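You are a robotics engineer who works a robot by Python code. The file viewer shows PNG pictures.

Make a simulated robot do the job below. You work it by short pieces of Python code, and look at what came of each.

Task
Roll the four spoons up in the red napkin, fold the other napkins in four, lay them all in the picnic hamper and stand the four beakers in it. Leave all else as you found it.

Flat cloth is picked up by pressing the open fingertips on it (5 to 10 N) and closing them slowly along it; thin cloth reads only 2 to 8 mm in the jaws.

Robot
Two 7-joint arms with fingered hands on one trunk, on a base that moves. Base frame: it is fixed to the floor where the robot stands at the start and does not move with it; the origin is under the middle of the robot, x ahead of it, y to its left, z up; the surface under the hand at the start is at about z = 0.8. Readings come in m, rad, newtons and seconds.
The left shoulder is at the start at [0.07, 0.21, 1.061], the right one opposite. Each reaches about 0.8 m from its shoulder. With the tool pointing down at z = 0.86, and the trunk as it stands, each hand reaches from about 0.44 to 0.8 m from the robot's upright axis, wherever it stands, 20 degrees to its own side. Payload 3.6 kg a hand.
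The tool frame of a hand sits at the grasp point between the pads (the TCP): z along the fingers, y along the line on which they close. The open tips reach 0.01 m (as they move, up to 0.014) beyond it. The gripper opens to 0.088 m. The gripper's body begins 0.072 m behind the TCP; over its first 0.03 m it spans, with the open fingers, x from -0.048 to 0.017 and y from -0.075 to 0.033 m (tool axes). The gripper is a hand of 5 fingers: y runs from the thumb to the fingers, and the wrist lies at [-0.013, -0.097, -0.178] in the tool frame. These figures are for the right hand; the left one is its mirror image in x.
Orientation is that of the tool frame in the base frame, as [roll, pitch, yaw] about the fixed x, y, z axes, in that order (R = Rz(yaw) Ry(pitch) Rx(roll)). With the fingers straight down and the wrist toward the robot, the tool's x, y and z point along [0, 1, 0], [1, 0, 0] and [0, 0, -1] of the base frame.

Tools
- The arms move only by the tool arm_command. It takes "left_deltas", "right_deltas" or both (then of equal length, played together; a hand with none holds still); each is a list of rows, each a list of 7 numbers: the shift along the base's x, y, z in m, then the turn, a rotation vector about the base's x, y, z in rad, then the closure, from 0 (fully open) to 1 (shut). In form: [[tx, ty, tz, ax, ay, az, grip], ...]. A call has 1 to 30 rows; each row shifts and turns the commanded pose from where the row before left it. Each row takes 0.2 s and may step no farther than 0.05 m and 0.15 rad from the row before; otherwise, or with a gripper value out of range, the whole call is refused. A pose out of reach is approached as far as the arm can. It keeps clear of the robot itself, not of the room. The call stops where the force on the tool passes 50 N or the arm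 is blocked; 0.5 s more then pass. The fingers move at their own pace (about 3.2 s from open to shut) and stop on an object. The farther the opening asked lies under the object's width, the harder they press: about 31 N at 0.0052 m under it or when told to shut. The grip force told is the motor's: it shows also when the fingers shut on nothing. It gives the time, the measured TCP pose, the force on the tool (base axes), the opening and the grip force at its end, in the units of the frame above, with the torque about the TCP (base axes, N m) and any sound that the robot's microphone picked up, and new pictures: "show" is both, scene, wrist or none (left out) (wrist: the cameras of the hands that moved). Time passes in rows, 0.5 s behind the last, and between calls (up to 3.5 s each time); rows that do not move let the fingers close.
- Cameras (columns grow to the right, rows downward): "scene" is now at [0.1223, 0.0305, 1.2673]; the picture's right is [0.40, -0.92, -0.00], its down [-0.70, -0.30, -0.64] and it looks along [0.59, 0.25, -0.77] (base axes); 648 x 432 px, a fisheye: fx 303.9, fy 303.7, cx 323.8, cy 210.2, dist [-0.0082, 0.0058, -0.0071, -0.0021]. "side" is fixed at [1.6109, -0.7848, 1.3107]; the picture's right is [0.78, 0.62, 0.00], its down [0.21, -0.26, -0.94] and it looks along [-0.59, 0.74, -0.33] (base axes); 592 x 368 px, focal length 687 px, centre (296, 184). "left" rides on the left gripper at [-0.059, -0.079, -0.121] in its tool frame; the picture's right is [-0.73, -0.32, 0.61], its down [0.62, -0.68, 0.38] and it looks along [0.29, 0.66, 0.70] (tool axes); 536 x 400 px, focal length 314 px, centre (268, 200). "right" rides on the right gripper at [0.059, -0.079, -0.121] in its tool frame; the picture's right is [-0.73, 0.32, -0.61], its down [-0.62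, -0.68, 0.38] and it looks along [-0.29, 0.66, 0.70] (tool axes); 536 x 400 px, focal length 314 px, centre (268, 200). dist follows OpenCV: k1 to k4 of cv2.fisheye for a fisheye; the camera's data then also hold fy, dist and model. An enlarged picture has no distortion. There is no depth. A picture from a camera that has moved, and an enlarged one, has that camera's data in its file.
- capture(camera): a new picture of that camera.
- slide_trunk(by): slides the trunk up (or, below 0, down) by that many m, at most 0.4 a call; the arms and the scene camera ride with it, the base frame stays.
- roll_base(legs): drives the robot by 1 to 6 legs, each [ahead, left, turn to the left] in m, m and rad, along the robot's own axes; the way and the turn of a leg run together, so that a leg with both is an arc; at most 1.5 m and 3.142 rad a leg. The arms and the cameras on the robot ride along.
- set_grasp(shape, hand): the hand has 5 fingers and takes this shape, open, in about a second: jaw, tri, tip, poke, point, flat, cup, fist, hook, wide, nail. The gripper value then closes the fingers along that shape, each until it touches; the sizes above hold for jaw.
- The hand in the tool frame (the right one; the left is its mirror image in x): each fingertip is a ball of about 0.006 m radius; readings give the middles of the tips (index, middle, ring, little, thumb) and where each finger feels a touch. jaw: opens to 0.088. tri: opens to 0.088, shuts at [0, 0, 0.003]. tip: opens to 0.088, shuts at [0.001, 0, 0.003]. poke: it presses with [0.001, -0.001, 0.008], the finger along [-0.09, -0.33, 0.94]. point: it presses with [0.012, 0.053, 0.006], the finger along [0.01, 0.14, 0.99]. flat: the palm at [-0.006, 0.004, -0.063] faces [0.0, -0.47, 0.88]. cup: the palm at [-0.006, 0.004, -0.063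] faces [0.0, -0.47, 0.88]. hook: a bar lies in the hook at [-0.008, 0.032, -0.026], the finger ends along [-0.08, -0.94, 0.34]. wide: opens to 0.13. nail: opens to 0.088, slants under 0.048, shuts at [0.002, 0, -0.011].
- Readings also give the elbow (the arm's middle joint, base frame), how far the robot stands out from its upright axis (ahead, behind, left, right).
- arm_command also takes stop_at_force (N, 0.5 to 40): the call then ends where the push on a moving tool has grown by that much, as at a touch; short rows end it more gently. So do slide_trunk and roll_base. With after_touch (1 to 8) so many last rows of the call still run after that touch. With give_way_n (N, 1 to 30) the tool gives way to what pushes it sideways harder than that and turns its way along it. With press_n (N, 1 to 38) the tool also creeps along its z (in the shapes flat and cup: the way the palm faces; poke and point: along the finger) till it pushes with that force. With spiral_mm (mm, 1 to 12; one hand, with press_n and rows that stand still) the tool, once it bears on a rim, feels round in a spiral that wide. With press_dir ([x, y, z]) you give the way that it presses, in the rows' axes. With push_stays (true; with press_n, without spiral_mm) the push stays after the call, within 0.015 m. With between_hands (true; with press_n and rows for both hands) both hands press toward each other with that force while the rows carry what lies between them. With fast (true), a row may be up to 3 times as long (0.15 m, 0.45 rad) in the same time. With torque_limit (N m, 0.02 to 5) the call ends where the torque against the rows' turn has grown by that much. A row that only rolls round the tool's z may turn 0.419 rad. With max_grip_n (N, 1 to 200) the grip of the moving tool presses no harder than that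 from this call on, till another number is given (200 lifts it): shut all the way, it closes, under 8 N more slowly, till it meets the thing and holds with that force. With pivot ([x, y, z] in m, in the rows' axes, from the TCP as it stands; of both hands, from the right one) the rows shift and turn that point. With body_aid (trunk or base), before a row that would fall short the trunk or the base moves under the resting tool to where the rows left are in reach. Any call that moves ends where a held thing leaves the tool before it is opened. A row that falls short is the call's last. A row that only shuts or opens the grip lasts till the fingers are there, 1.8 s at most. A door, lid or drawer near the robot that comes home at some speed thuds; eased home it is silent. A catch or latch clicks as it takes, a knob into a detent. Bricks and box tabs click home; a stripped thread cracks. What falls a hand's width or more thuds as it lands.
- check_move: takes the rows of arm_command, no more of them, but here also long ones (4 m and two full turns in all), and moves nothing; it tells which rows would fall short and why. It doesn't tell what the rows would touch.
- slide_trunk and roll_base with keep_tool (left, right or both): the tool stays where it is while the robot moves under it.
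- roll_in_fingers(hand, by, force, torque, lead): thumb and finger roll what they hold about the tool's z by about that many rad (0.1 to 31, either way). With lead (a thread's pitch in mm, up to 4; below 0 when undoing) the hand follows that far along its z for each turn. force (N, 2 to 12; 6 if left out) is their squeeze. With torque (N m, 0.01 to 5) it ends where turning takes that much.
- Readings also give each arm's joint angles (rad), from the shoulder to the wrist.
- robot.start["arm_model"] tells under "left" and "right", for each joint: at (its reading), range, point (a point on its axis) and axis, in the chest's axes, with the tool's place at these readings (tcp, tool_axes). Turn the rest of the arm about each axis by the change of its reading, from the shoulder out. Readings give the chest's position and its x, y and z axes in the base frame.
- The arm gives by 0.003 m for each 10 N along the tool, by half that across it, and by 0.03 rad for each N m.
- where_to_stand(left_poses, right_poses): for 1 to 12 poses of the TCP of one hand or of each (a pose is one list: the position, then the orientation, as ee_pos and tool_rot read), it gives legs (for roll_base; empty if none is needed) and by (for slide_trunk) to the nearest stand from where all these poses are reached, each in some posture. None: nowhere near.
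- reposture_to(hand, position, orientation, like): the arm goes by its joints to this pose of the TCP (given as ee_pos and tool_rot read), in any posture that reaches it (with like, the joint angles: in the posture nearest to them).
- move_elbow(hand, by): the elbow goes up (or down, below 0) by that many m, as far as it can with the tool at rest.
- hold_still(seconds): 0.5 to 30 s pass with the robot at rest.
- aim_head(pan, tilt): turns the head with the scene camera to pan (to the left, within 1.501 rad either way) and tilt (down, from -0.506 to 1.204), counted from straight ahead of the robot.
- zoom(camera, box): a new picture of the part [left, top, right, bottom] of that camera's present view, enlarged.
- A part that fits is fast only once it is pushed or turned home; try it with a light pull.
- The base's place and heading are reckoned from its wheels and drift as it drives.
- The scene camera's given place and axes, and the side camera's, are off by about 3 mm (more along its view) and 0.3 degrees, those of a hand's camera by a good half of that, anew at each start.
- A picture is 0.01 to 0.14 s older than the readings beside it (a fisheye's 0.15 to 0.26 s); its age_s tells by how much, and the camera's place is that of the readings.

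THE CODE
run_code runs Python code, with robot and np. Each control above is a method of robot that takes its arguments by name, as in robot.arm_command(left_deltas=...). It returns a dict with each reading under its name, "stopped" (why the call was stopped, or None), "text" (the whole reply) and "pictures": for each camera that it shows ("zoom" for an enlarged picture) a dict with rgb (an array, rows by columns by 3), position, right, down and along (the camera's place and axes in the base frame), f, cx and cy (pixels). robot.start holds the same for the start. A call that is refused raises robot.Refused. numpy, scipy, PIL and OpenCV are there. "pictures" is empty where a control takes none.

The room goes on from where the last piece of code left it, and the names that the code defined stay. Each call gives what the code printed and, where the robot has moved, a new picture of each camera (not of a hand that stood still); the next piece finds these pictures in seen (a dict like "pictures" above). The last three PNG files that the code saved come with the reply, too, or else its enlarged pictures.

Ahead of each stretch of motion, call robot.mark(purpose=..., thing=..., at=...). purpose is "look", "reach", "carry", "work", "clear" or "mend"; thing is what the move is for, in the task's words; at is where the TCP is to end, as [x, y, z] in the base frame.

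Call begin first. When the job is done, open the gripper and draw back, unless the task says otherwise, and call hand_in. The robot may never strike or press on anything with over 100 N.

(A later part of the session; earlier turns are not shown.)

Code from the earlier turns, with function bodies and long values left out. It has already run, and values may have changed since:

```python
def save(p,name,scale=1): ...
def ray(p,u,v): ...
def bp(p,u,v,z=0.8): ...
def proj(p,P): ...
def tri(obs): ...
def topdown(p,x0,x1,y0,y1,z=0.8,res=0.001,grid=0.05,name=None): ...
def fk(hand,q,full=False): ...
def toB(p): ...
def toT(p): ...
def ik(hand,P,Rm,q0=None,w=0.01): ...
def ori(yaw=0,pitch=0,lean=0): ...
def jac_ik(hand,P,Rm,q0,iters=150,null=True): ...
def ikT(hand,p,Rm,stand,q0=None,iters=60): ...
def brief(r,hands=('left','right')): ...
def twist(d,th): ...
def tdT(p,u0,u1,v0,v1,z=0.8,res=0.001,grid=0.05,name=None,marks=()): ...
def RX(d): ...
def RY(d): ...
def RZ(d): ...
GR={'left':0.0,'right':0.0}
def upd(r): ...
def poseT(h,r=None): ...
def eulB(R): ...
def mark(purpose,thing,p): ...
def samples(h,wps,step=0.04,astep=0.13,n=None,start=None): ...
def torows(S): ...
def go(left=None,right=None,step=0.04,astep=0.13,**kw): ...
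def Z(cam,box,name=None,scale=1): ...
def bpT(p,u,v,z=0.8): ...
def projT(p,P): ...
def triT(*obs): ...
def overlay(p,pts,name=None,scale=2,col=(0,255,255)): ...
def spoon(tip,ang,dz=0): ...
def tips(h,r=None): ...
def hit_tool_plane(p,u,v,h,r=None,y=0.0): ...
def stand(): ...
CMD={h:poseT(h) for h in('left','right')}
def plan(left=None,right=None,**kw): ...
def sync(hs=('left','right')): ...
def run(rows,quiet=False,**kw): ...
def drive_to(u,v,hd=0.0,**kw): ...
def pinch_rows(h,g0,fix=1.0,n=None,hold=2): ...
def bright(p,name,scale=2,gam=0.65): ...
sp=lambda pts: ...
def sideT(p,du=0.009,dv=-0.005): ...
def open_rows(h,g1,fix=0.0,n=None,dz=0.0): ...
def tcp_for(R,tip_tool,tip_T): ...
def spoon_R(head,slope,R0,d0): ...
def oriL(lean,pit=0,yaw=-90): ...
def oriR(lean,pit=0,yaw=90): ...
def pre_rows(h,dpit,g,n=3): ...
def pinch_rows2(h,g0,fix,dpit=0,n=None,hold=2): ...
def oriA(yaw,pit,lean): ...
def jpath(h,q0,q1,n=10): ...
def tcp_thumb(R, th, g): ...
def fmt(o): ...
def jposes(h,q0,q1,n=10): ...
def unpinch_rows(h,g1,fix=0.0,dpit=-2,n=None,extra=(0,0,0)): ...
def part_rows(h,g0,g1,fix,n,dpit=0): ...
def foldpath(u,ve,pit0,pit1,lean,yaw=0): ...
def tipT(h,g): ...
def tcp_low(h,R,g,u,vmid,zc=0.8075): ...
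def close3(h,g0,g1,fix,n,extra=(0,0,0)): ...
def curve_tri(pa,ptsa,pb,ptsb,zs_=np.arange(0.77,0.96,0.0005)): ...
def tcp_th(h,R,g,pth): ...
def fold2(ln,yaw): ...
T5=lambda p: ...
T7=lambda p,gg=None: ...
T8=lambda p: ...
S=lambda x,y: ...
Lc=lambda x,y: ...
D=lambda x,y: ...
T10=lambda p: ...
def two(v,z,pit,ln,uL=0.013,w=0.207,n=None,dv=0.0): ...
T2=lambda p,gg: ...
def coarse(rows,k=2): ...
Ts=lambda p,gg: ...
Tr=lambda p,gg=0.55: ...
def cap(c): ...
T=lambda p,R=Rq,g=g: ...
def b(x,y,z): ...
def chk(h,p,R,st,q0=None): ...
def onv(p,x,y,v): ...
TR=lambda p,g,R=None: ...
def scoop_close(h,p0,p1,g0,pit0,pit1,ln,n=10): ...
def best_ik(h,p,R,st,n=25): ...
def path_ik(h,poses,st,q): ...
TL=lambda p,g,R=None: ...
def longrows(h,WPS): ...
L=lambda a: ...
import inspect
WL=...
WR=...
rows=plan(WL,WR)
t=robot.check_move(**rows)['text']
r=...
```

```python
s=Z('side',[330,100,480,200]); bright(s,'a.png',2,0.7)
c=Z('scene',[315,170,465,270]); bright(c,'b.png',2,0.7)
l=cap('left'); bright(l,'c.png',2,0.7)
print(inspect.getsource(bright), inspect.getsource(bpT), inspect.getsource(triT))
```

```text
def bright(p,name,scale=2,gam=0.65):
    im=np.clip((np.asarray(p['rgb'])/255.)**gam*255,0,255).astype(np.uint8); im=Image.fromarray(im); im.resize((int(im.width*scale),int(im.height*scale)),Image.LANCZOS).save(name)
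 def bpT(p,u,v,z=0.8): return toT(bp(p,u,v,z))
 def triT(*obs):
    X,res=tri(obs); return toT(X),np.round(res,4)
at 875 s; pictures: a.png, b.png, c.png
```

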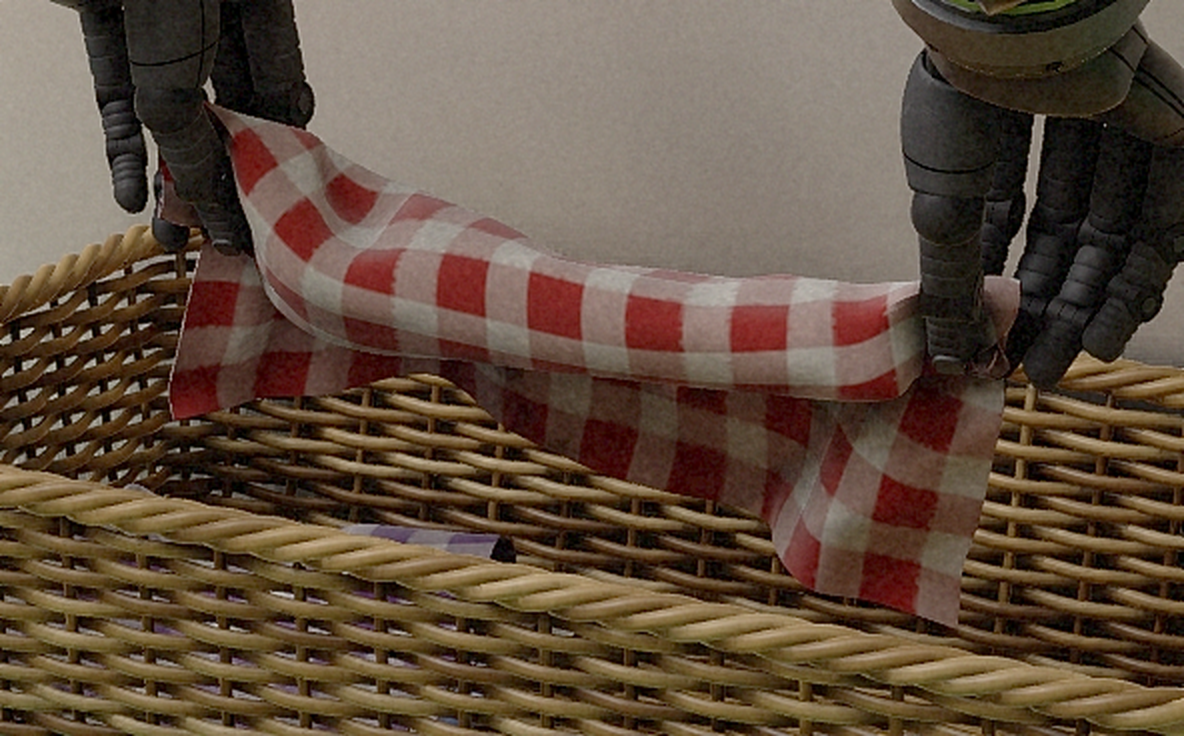

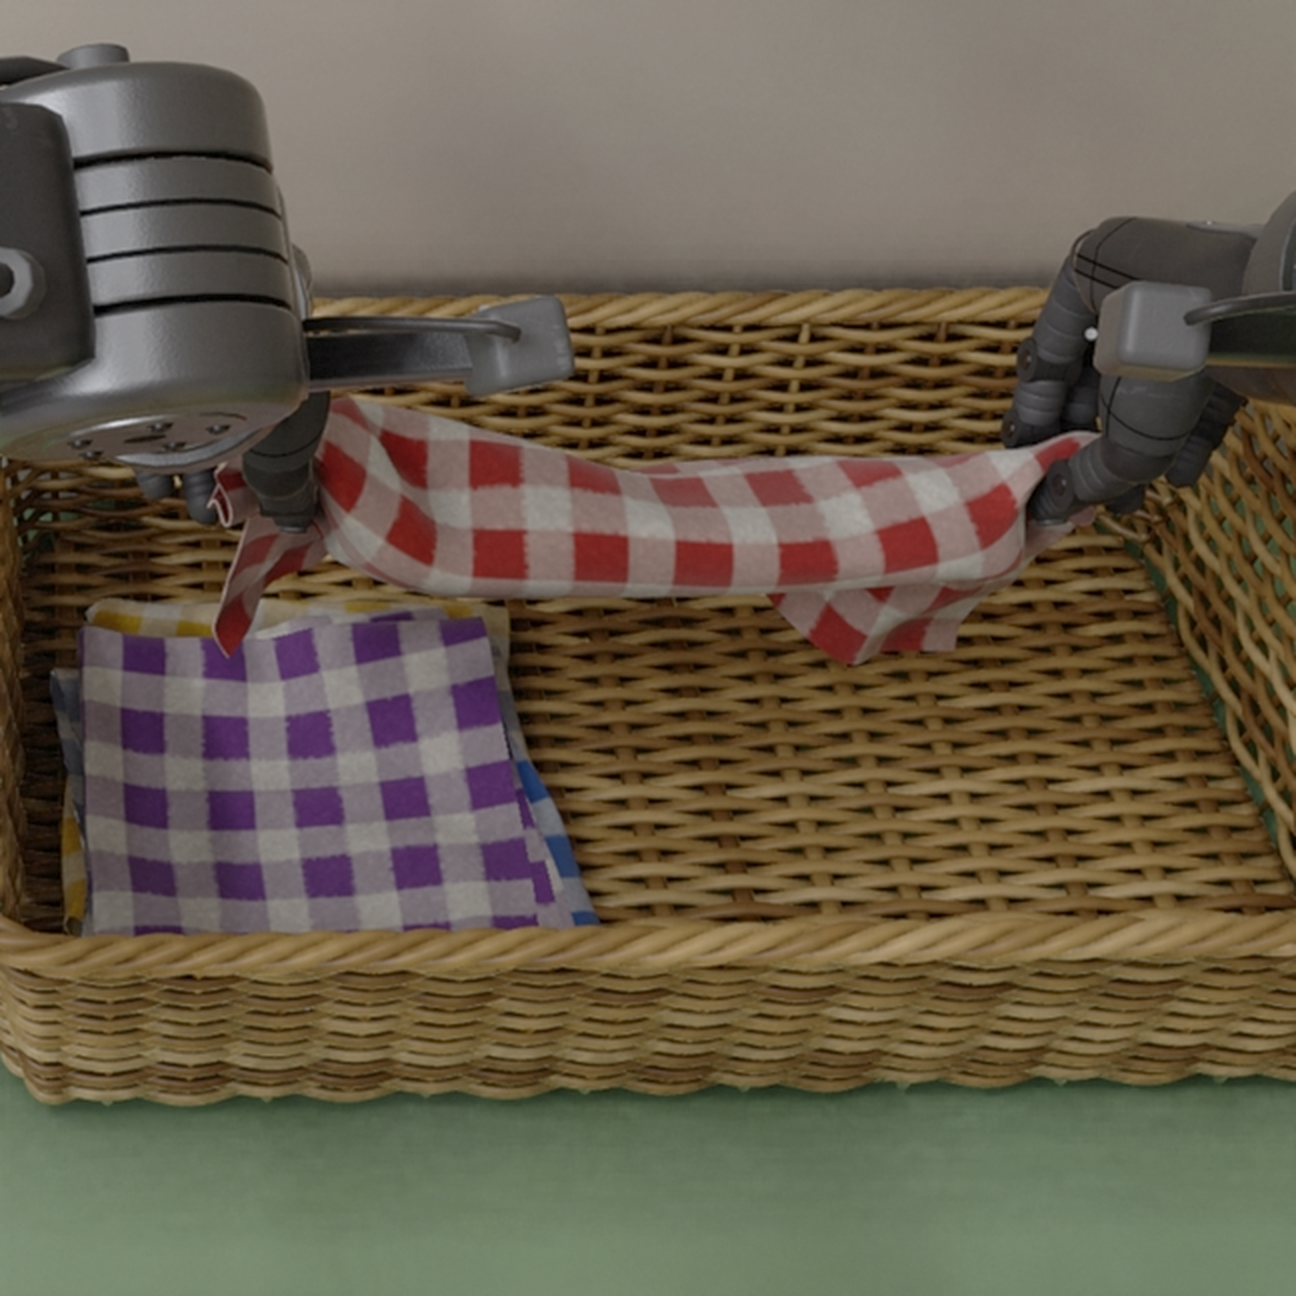

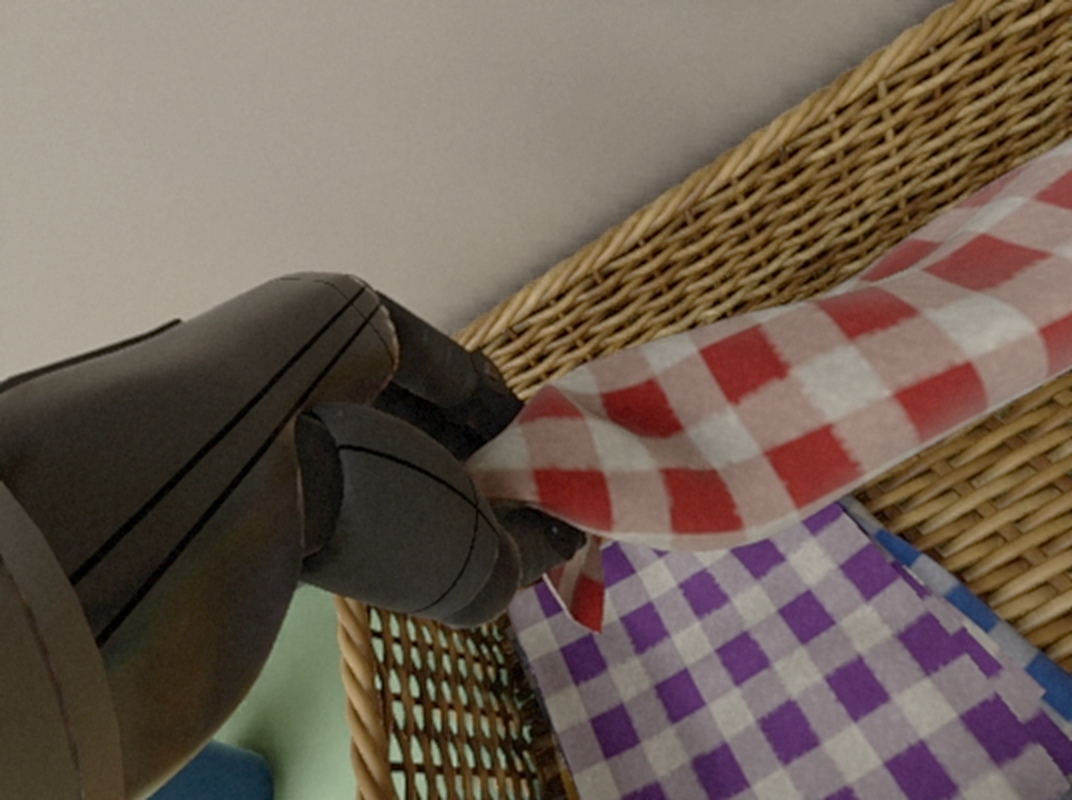

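```python
print('tail R',triT((s,958/2,623/2),(c,953/2,650/2)))
print('tail R2',triT((s,815/2,593/2),(c,855/2,662/2)))
print('tail L',triT((s,175/2,417/2),(c,230/2,655/2)))
print('purple far right',triT((s,497/2,535/2),(c,484/2,618/2)))
for n,xy,z in (('pur FL',(82,628),0.835),('pur FR',(484,618),0.838),('yel FL',(90,603),0.822),('yel FR',(508,605),0.822),('blue NR',(598,922),0.82),('floor far R',(1125,545),0.81),('floor far mid',(700,548),0.81),('rim far',(700,300),0.9),('rim near',(700,930),0.9)):
    print(n,bpT(c,xy[0]/2,xy[1]/2,z))
```

```text
tail R (array([0.964, 0.458, 0.865]), array([0., 0.]))
tail R2 (array([0.93 , 0.447, 0.871]), array([0.001, 0.001]))
tail L (array([0.74 , 0.434, 0.89 ]), array([0., 0.]))
purple far right (array([0.823, 0.476, 0.859]), array([0.001, 0.001]))
pur FL [0.697 0.495 0.835]
pur FR [0.828 0.496 0.838]
yel FL [0.7   0.518 0.822]
yel FR [0.841 0.517 0.822]
blue NR [0.852 0.389 0.82 ]
floor far R [1.064 0.556 0.81 ]
floor far mid [0.915 0.555 0.81 ]
rim far [0.903 0.582 0.9  ]
rim near [0.856 0.329 0.9  ]
at 875 s; pictures: none, as the robot has not moved
```

```python
for pit in (12,8,4):
    WL=[((0.749,0.475,0.905),oriA(0,pit*0.4,-11),1,4),((0.747,0.503,0.884),oriA(0,pit*0.7,-10),1,3),((0.746,0.523,0.862),oriA(0,pit,-9),1,3),((0.746,0.527,0.842),oriA(0,pit,-8),1,3)]
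    WR=[((0.962,0.475,0.897),oriA(0,pit*0.4,8),1,4),((0.960,0.500,0.874),oriA(0,pit*0.7,7),1,3),((0.960,0.521,0.848),oriA(0,pit,6),1,3),((0.961,0.527,0.828),oriA(0,pit,5),1,3)]
    rows=plan(WL,WR)
    t=robot.check_move(**rows)['text']; print(pit,t[:600])
    if t.startswith('every'): break
```

```text
12 every row is in reach
left fingertips at the last pose, as now bent (base frame): [[0.846, 0.454, 0.841], [0.832, 0.452, 0.839], [0.818, 0.445, 0.839], [0.805, 0.444, 0.847], [0.843, 0.441, 0.841]]
right fingertips at the last pose, as now bent (base frame): [[1.051, 0.473, 0.826], [1.063, 0.473, 0.826], [1.078, 0.468, 0.826], [1.092, 0.468, 0.835], [1.055, 0.46, 0.827]]
at 875 s; pictures: scene, side
```

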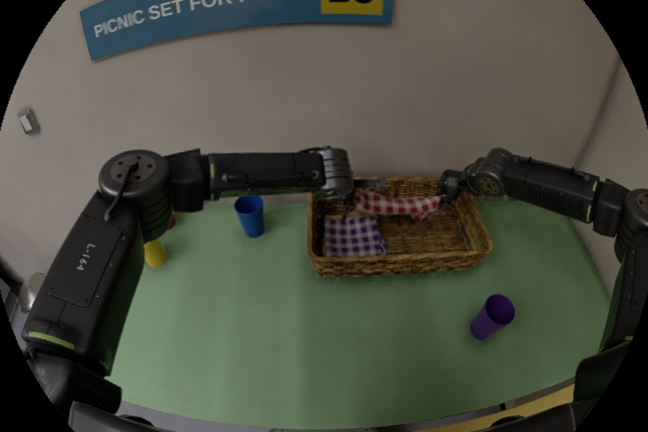

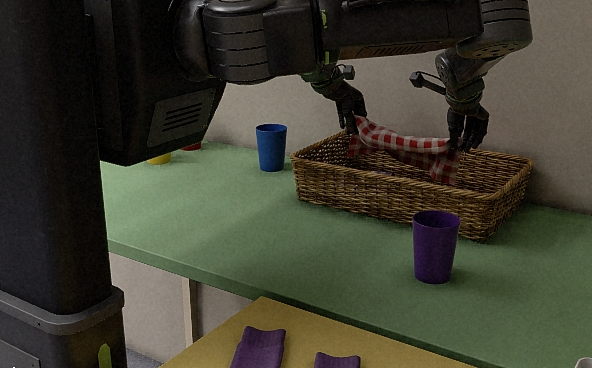

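```python
mark('carry','spoons rolled in the red napkin',(0.961,0.527,0.828))
r=run(rows,stop_at_force=10)
c=Z('scene',[315,170,465,270]); bright(c,'a.png',2,0.7)
bright(cap('left'),'b.png',2,0.7); bright(cap('right'),'c.png',2,0.7)
```

```text
t 882.0 stopped None base [0.8474, -0.255, 1.658] chest z 1.2005
  left T [0.747 0.527 0.841] F [1.4, 0.1, -0.4] w 0.0062 g 17.8 q [1.279, -0.063, -1.862, 0.726, 0.648, -0.653, 1.48] elb [0.53 0.19 1.1 ]
  right T [0.962 0.527 0.828] F [-0.4, -0.2, -1.9] w 0.0046 g 18.2 q [1.342, 0.646, -1.955, 1.061, 0.738, -0.316, 1.241] elb [1.07 0.15 1.13]
  > left joints allow a turn about the tool's z of: [0.349, -0.349]
  > right joints allow a turn about the tool's z of: [1.396, -0.349]
at 882 s; pictures: scene, right, left, side, a.png, b.png, c.png
```

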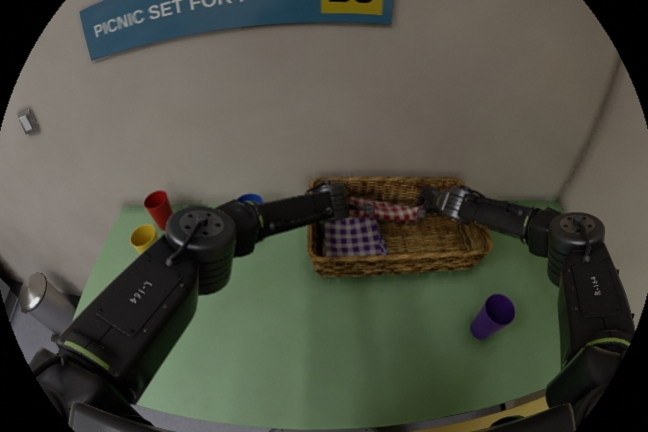

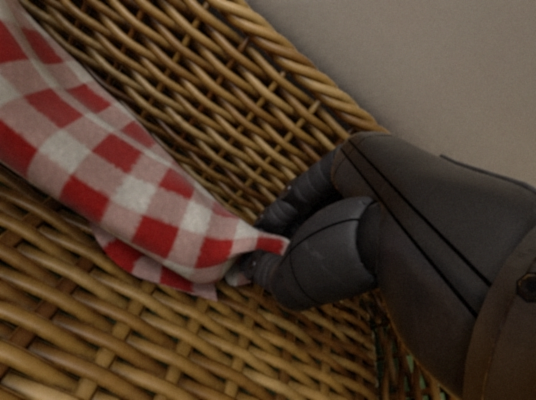

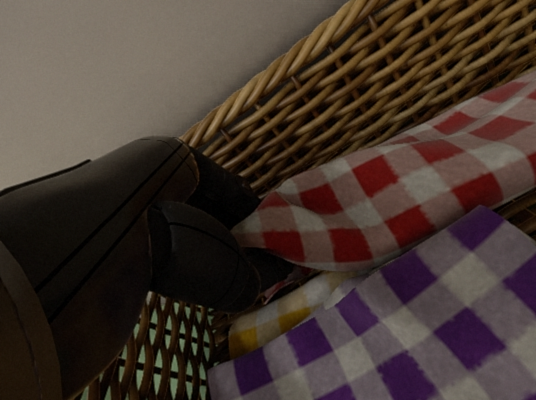

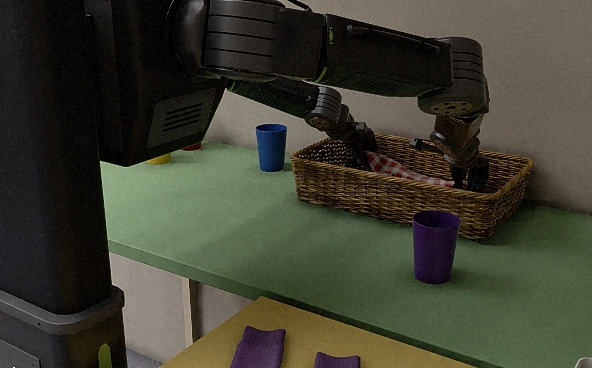

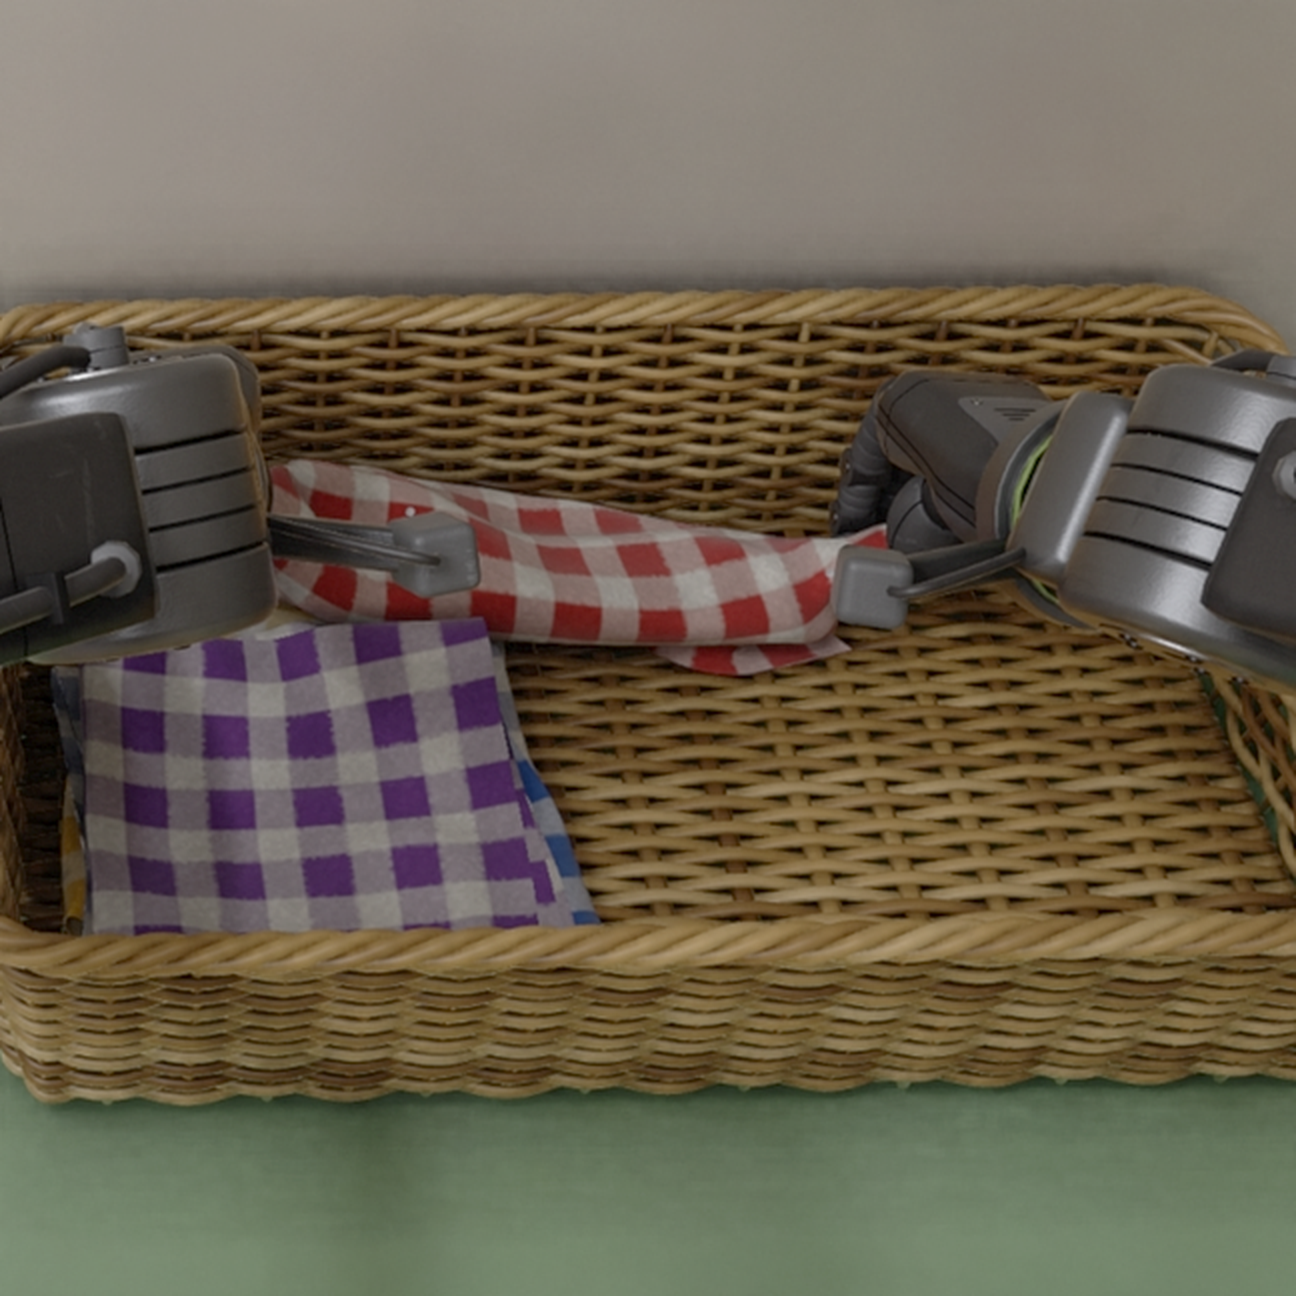

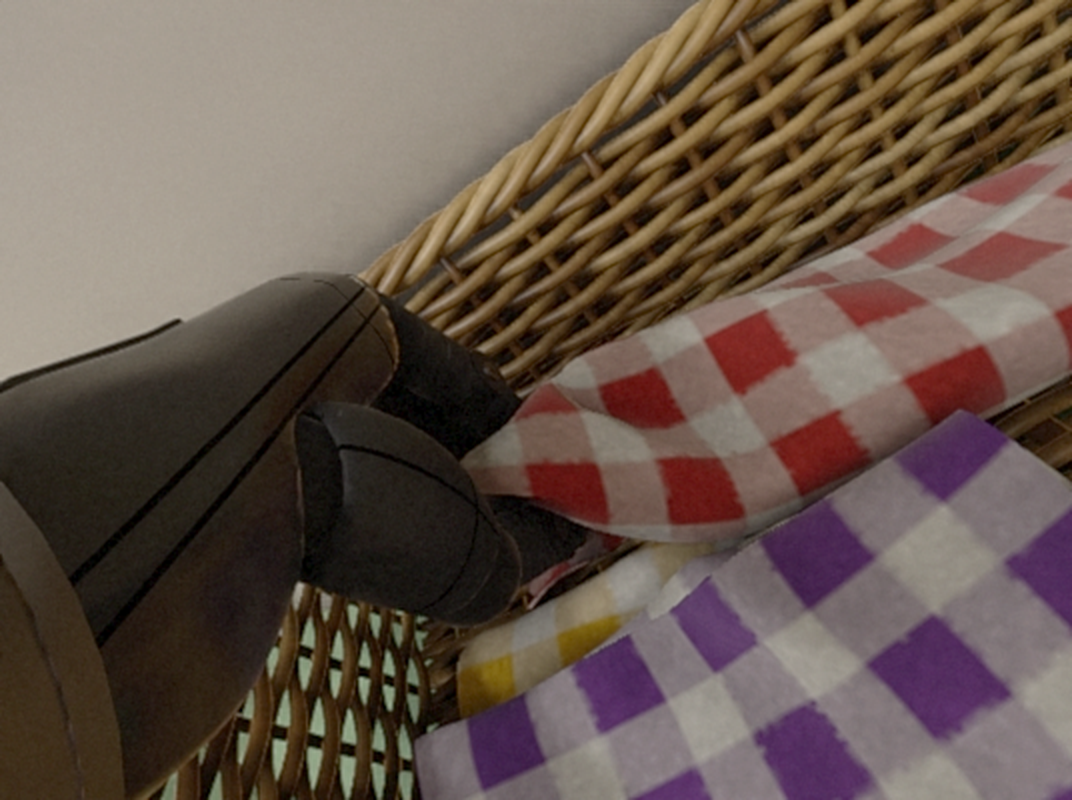

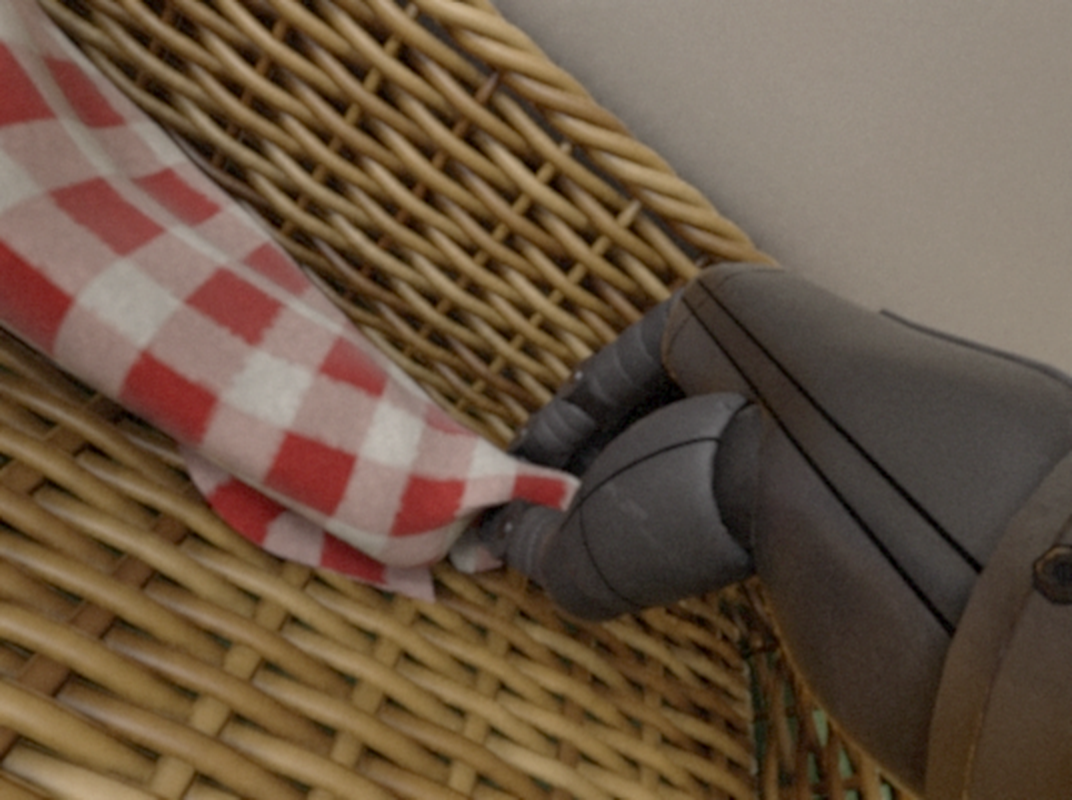

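```python
WL=[((0.748,0.529,0.831),oriA(0,12,-8),1,3)]
WR=[((0.960,0.529,0.821),oriA(0,12,5),1,3)]
rows=plan(WL,WR); t=robot.check_move(**rows)['text']; print(t[:200])
r=run(rows,stop_at_force=6)
mark('clear','spoons rolled in the red napkin',(0.985,0.49,0.95))
rows={'left_deltas':close3('left',1,0.85,1,3,(0,0,0.002)),'right_deltas':close3('right',1,0.8,1,3,(0,0,0.001))}
r=run(rows)
bright(cap('left'),'b.png',1.5,0.7); bright(cap('right'),'c.png',1.5,0.7)
```

```text
every row is in reach
left fingertips at the last pose, as now bent (base frame): [[0.848, 0.457, 0.83], [0.834, 0.454, 0.828], [0.82, 0.447, 0.828], [0.807, 0.446, 0.836], [0.845, 0.444, 0.83]]
right
t 883.4 stopped None base [0.8474, -0.255, 1.658] chest z 1.2016
  left T [0.749 0.529 0.831] F [0.1, -0.1, 1.2] w 0.0062 g 17.9 q [1.194, -0.098, -1.693, 0.625, 0.559, -0.642, 1.36] elb [0.54 0.18 1.09]
  right T [0.961 0.529 0.822] F [0.5, -0.4, -0.1] w 0.0046 g 17.6 q [1.325, 0.623, -1.955, 1.021, 0.74, -0.298, 1.241] elb [1.06 0.15 1.13]
  > left joints allow a turn about the tool's z of: [0.349, -0.349]
  > right joints allow a turn about the tool's z of: [1.396, -0.698]
t 884.7 stopped None base [0.8474, -0.255, 1.658] chest z 1.2015
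  left T [0.749 0.523 0.831] F [1.7, 0.0, 0.3] w 0.0135 g 0.0 q [1.196, -0.065, -1.696, 0.702, 0.524, -0.677, 1.403] elb [0.53 0.18 1.09]
  right T [0.961 0.521 0.82 ] F [-0.6, -0.1, -0.5] w 0.0197 g 1.1 q [1.307, 0.658, -1.916, 1.079, 0.672, -0.328, 1.272] elb [1.07 0.15 1.12]
  > right_touch: [-, -, -, -, [0.0032, -0.0172, 0.0102]]
  > left joints allow a turn about the tool's z of: [0.349, -0.349]
  > right joints allow a turn about the tool's z of: [1.396, -0.349]
at 885 s; pictures: scene, right, left, side, b.png, c.png
```

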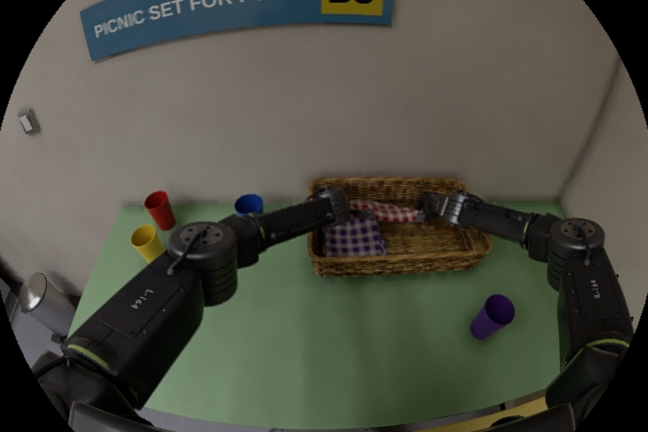

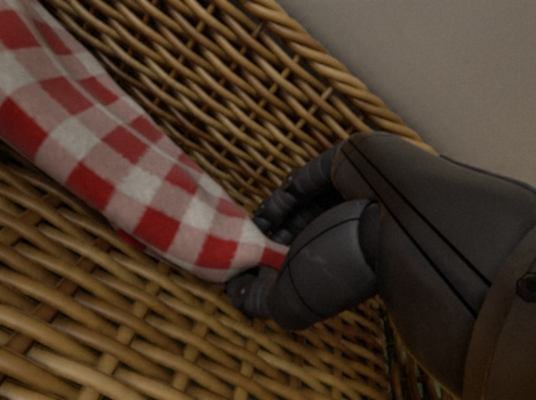

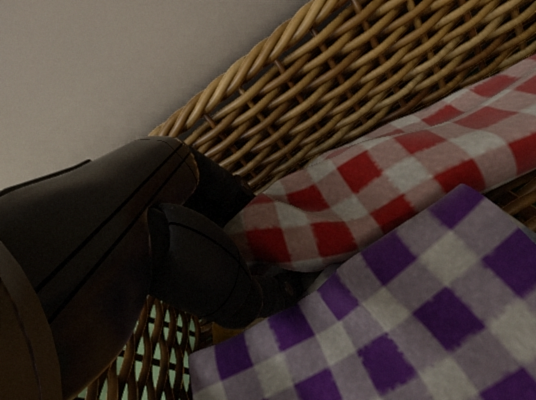

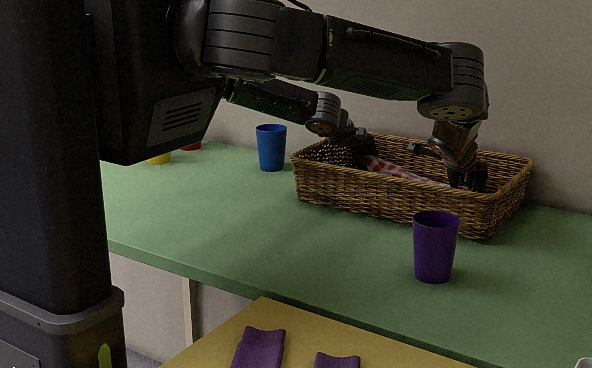

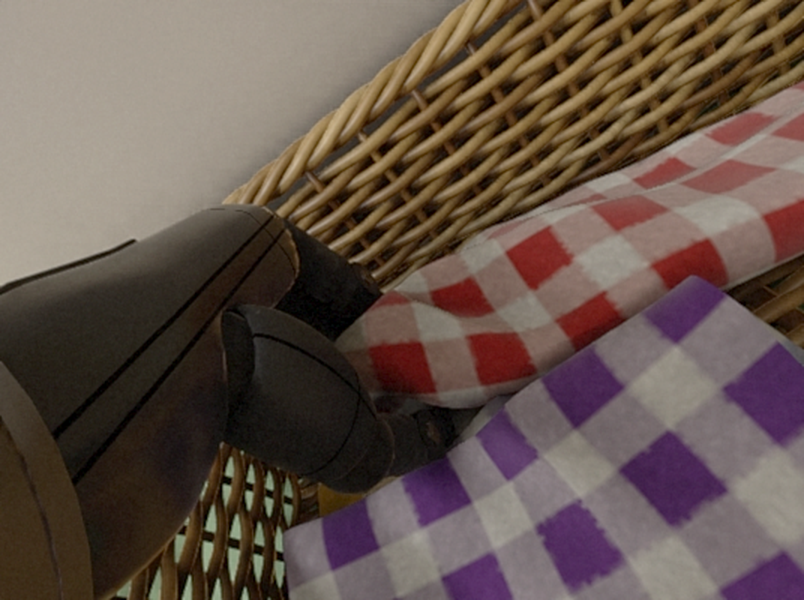

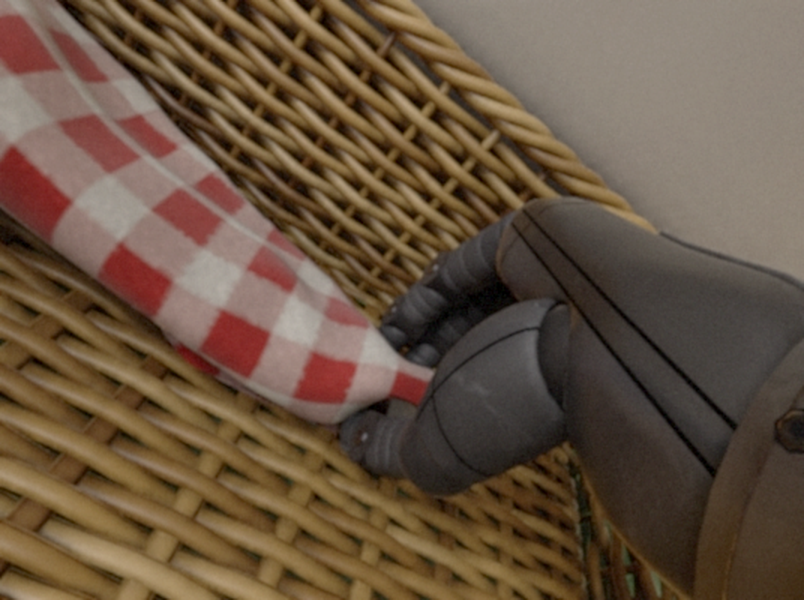

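```python
WL=[((0.745,0.521,0.842),oriA(0,12,-8),0.75,3),((0.738,0.517,0.865),oriA(0,11,-8),0.62,3),((0.725,0.50,0.92),oriA(0,8,-8),0.5,3),((0.69,0.47,0.975),oriA(0,5,-8),0.35,3)]
WR=[((0.972,0.517,0.826),oriA(0,12,5),0.65,3),((0.988,0.515,0.845),oriA(0,11,5),0.58,3),((0.995,0.495,0.91),oriA(0,8,5),0.5,3),((1.00,0.45,0.975),oriA(0,5,5),0.35,3)]
rows=plan(WL,WR); t=robot.check_move(**rows)['text']; print(t[:200])
if t.startswith('every'):
    r=run(rows)
    c=Z('scene',[315,170,465,270]); bright(c,'a.png',2,0.7)
    bright(cap('left'),'b.png',1.5,0.7); bright(cap('right'),'c.png',1.5,0.7)
```

```text
every row is in reach
left fingertips at the last pose, as now bent (base frame): [[0.795, 0.394, 0.972], [0.781, 0.392, 0.97], [0.767, 0.392, 0.972], [0.753, 0.392, 0.98], [0.792, 0.367, 0.971]]
righ
t 887.8 stopped None base [0.8474, -0.255, 1.658] chest z 1.2011
  left T [0.691 0.47  0.974] F [1.1, -1.1, 0.3] w 0.0599 g 0.1 q [1.438, 0.339, -1.567, 1.435, 0.794, -1.114, 1.321] elb [0.41 0.2  1.16]
  right T [1.001 0.449 0.975] F [-0.4, -0.6, -1.4] w 0.054 g 0.0 q [1.815, 1.011, -2.096, 1.618, 1.171, -0.627, 0.902] elb [1.15 0.08 1.23]
  > left joints allow a turn about the tool's z of: [1.745, -1.222]
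  > right joints allow a turn about the tool's z of: [1.745, -0.175]
at 888 s; pictures: scene, right, left, side, a.png, b.png, c.png
```

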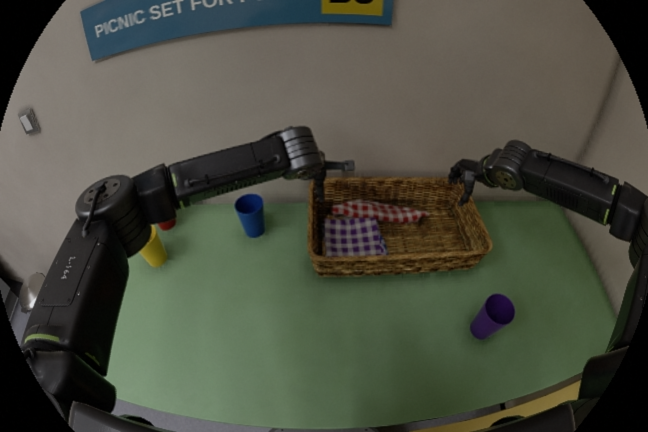

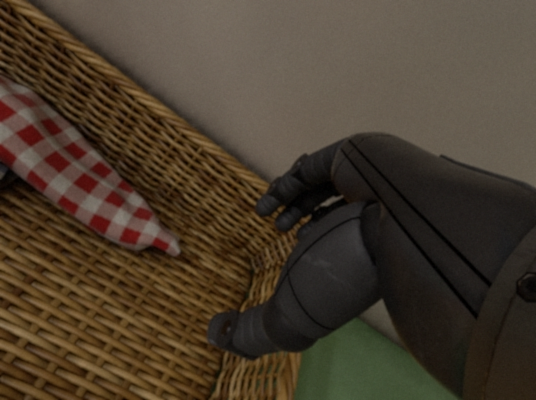

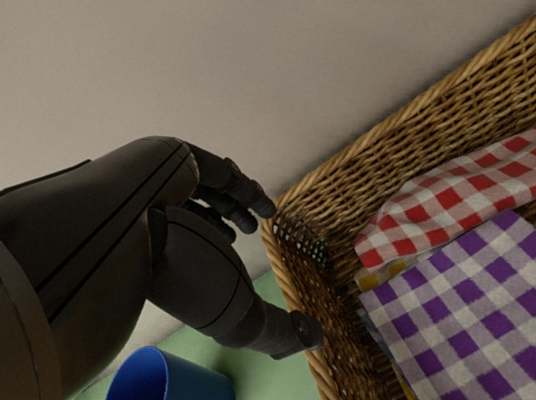

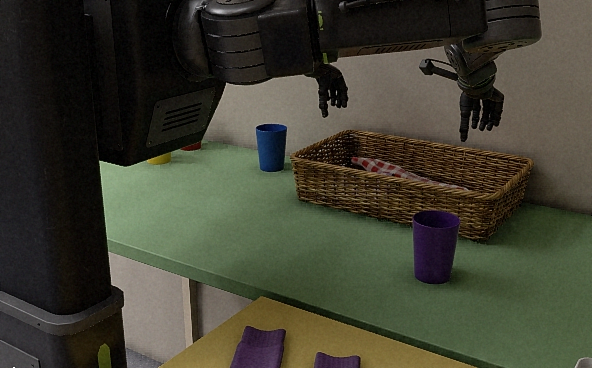

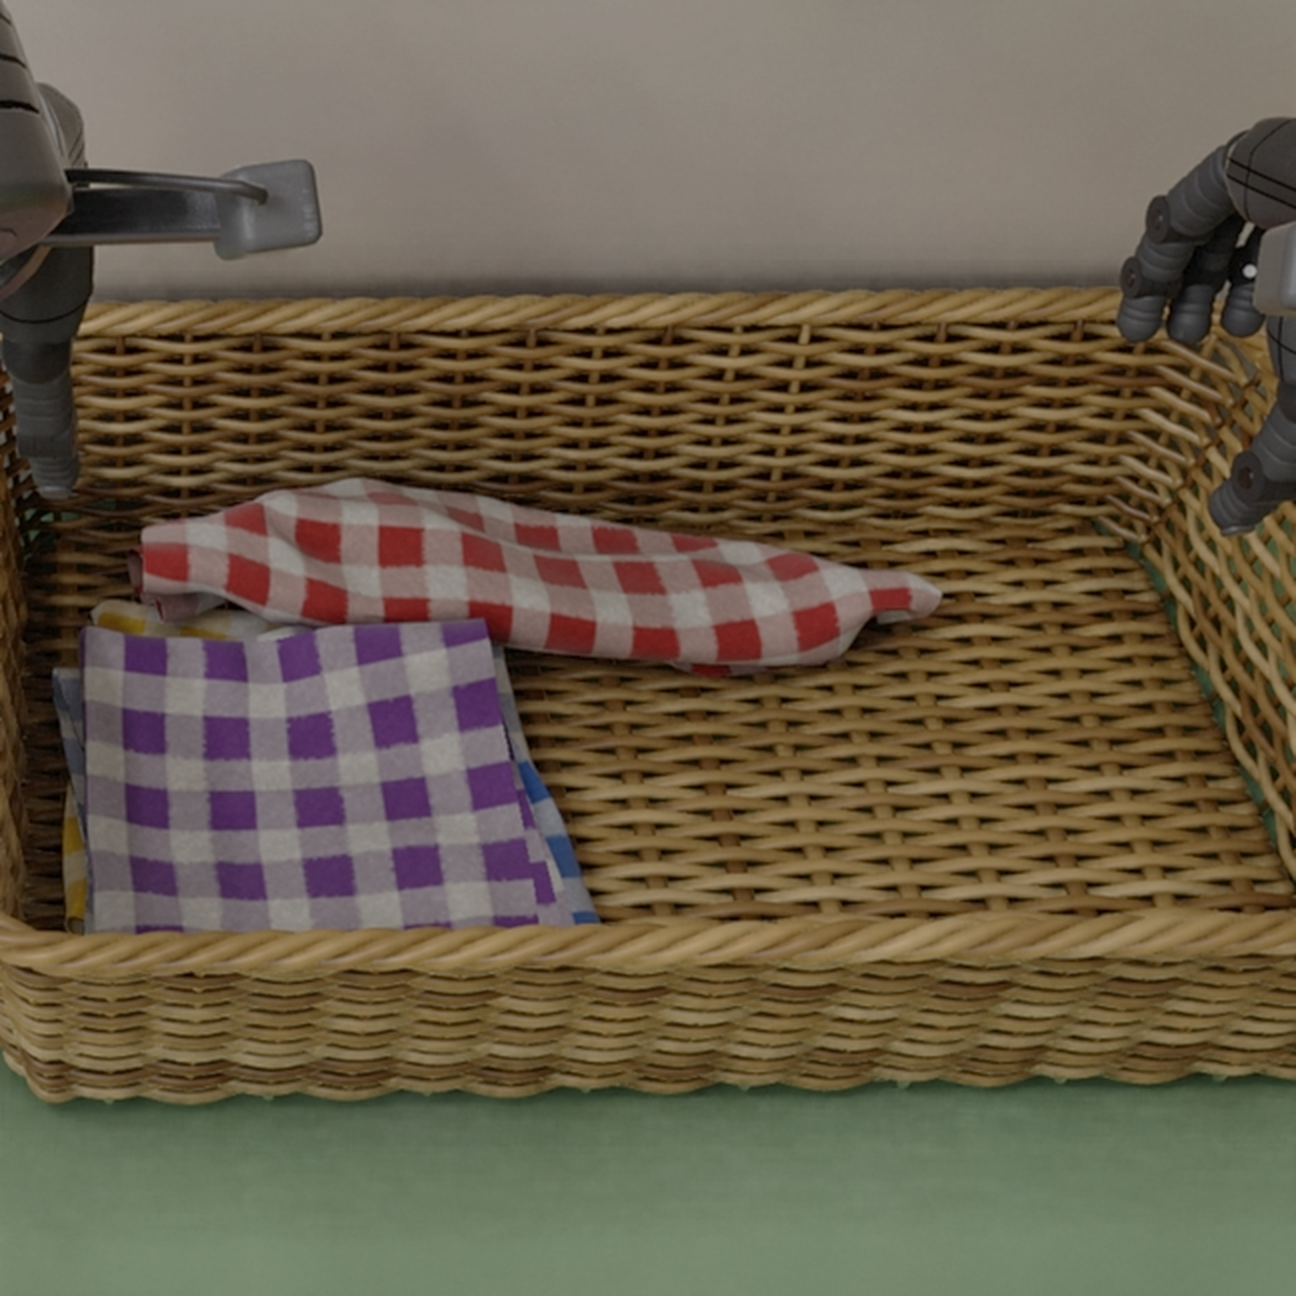

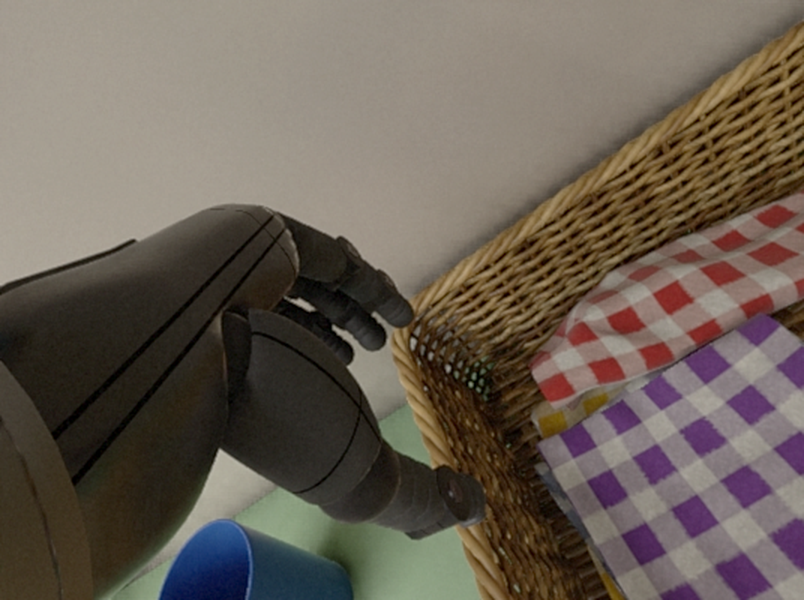

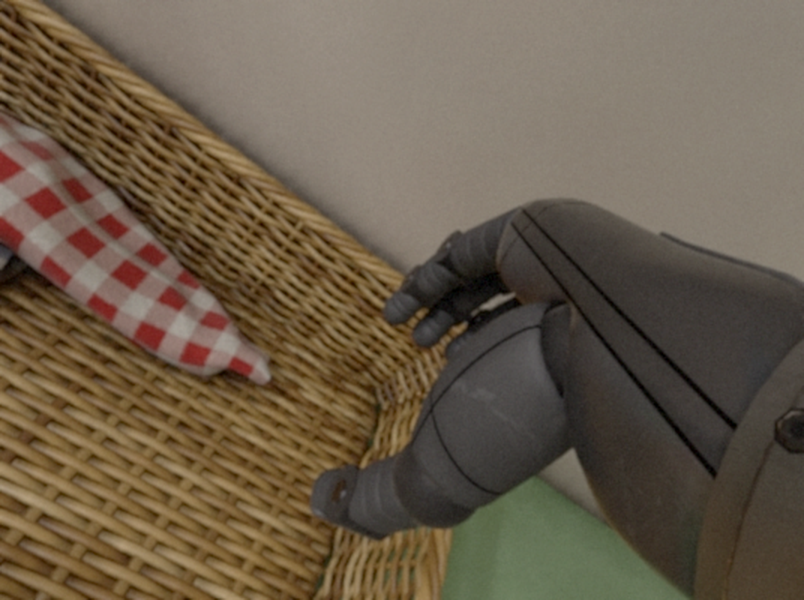

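```python
cH=Z('scene',[305,160,500,290])
tdT(cH,0.64,1.12,0.30,0.60,z=0.812,res=0.0005,grid=0.02,name='a.png')
cP=Z('scene',[455,280,530,355],'b.png')
cB=Z('scene',[215,180,285,250],'c.png')
```

```text
at 888 s; pictures: a.png, b.png, c.png
```

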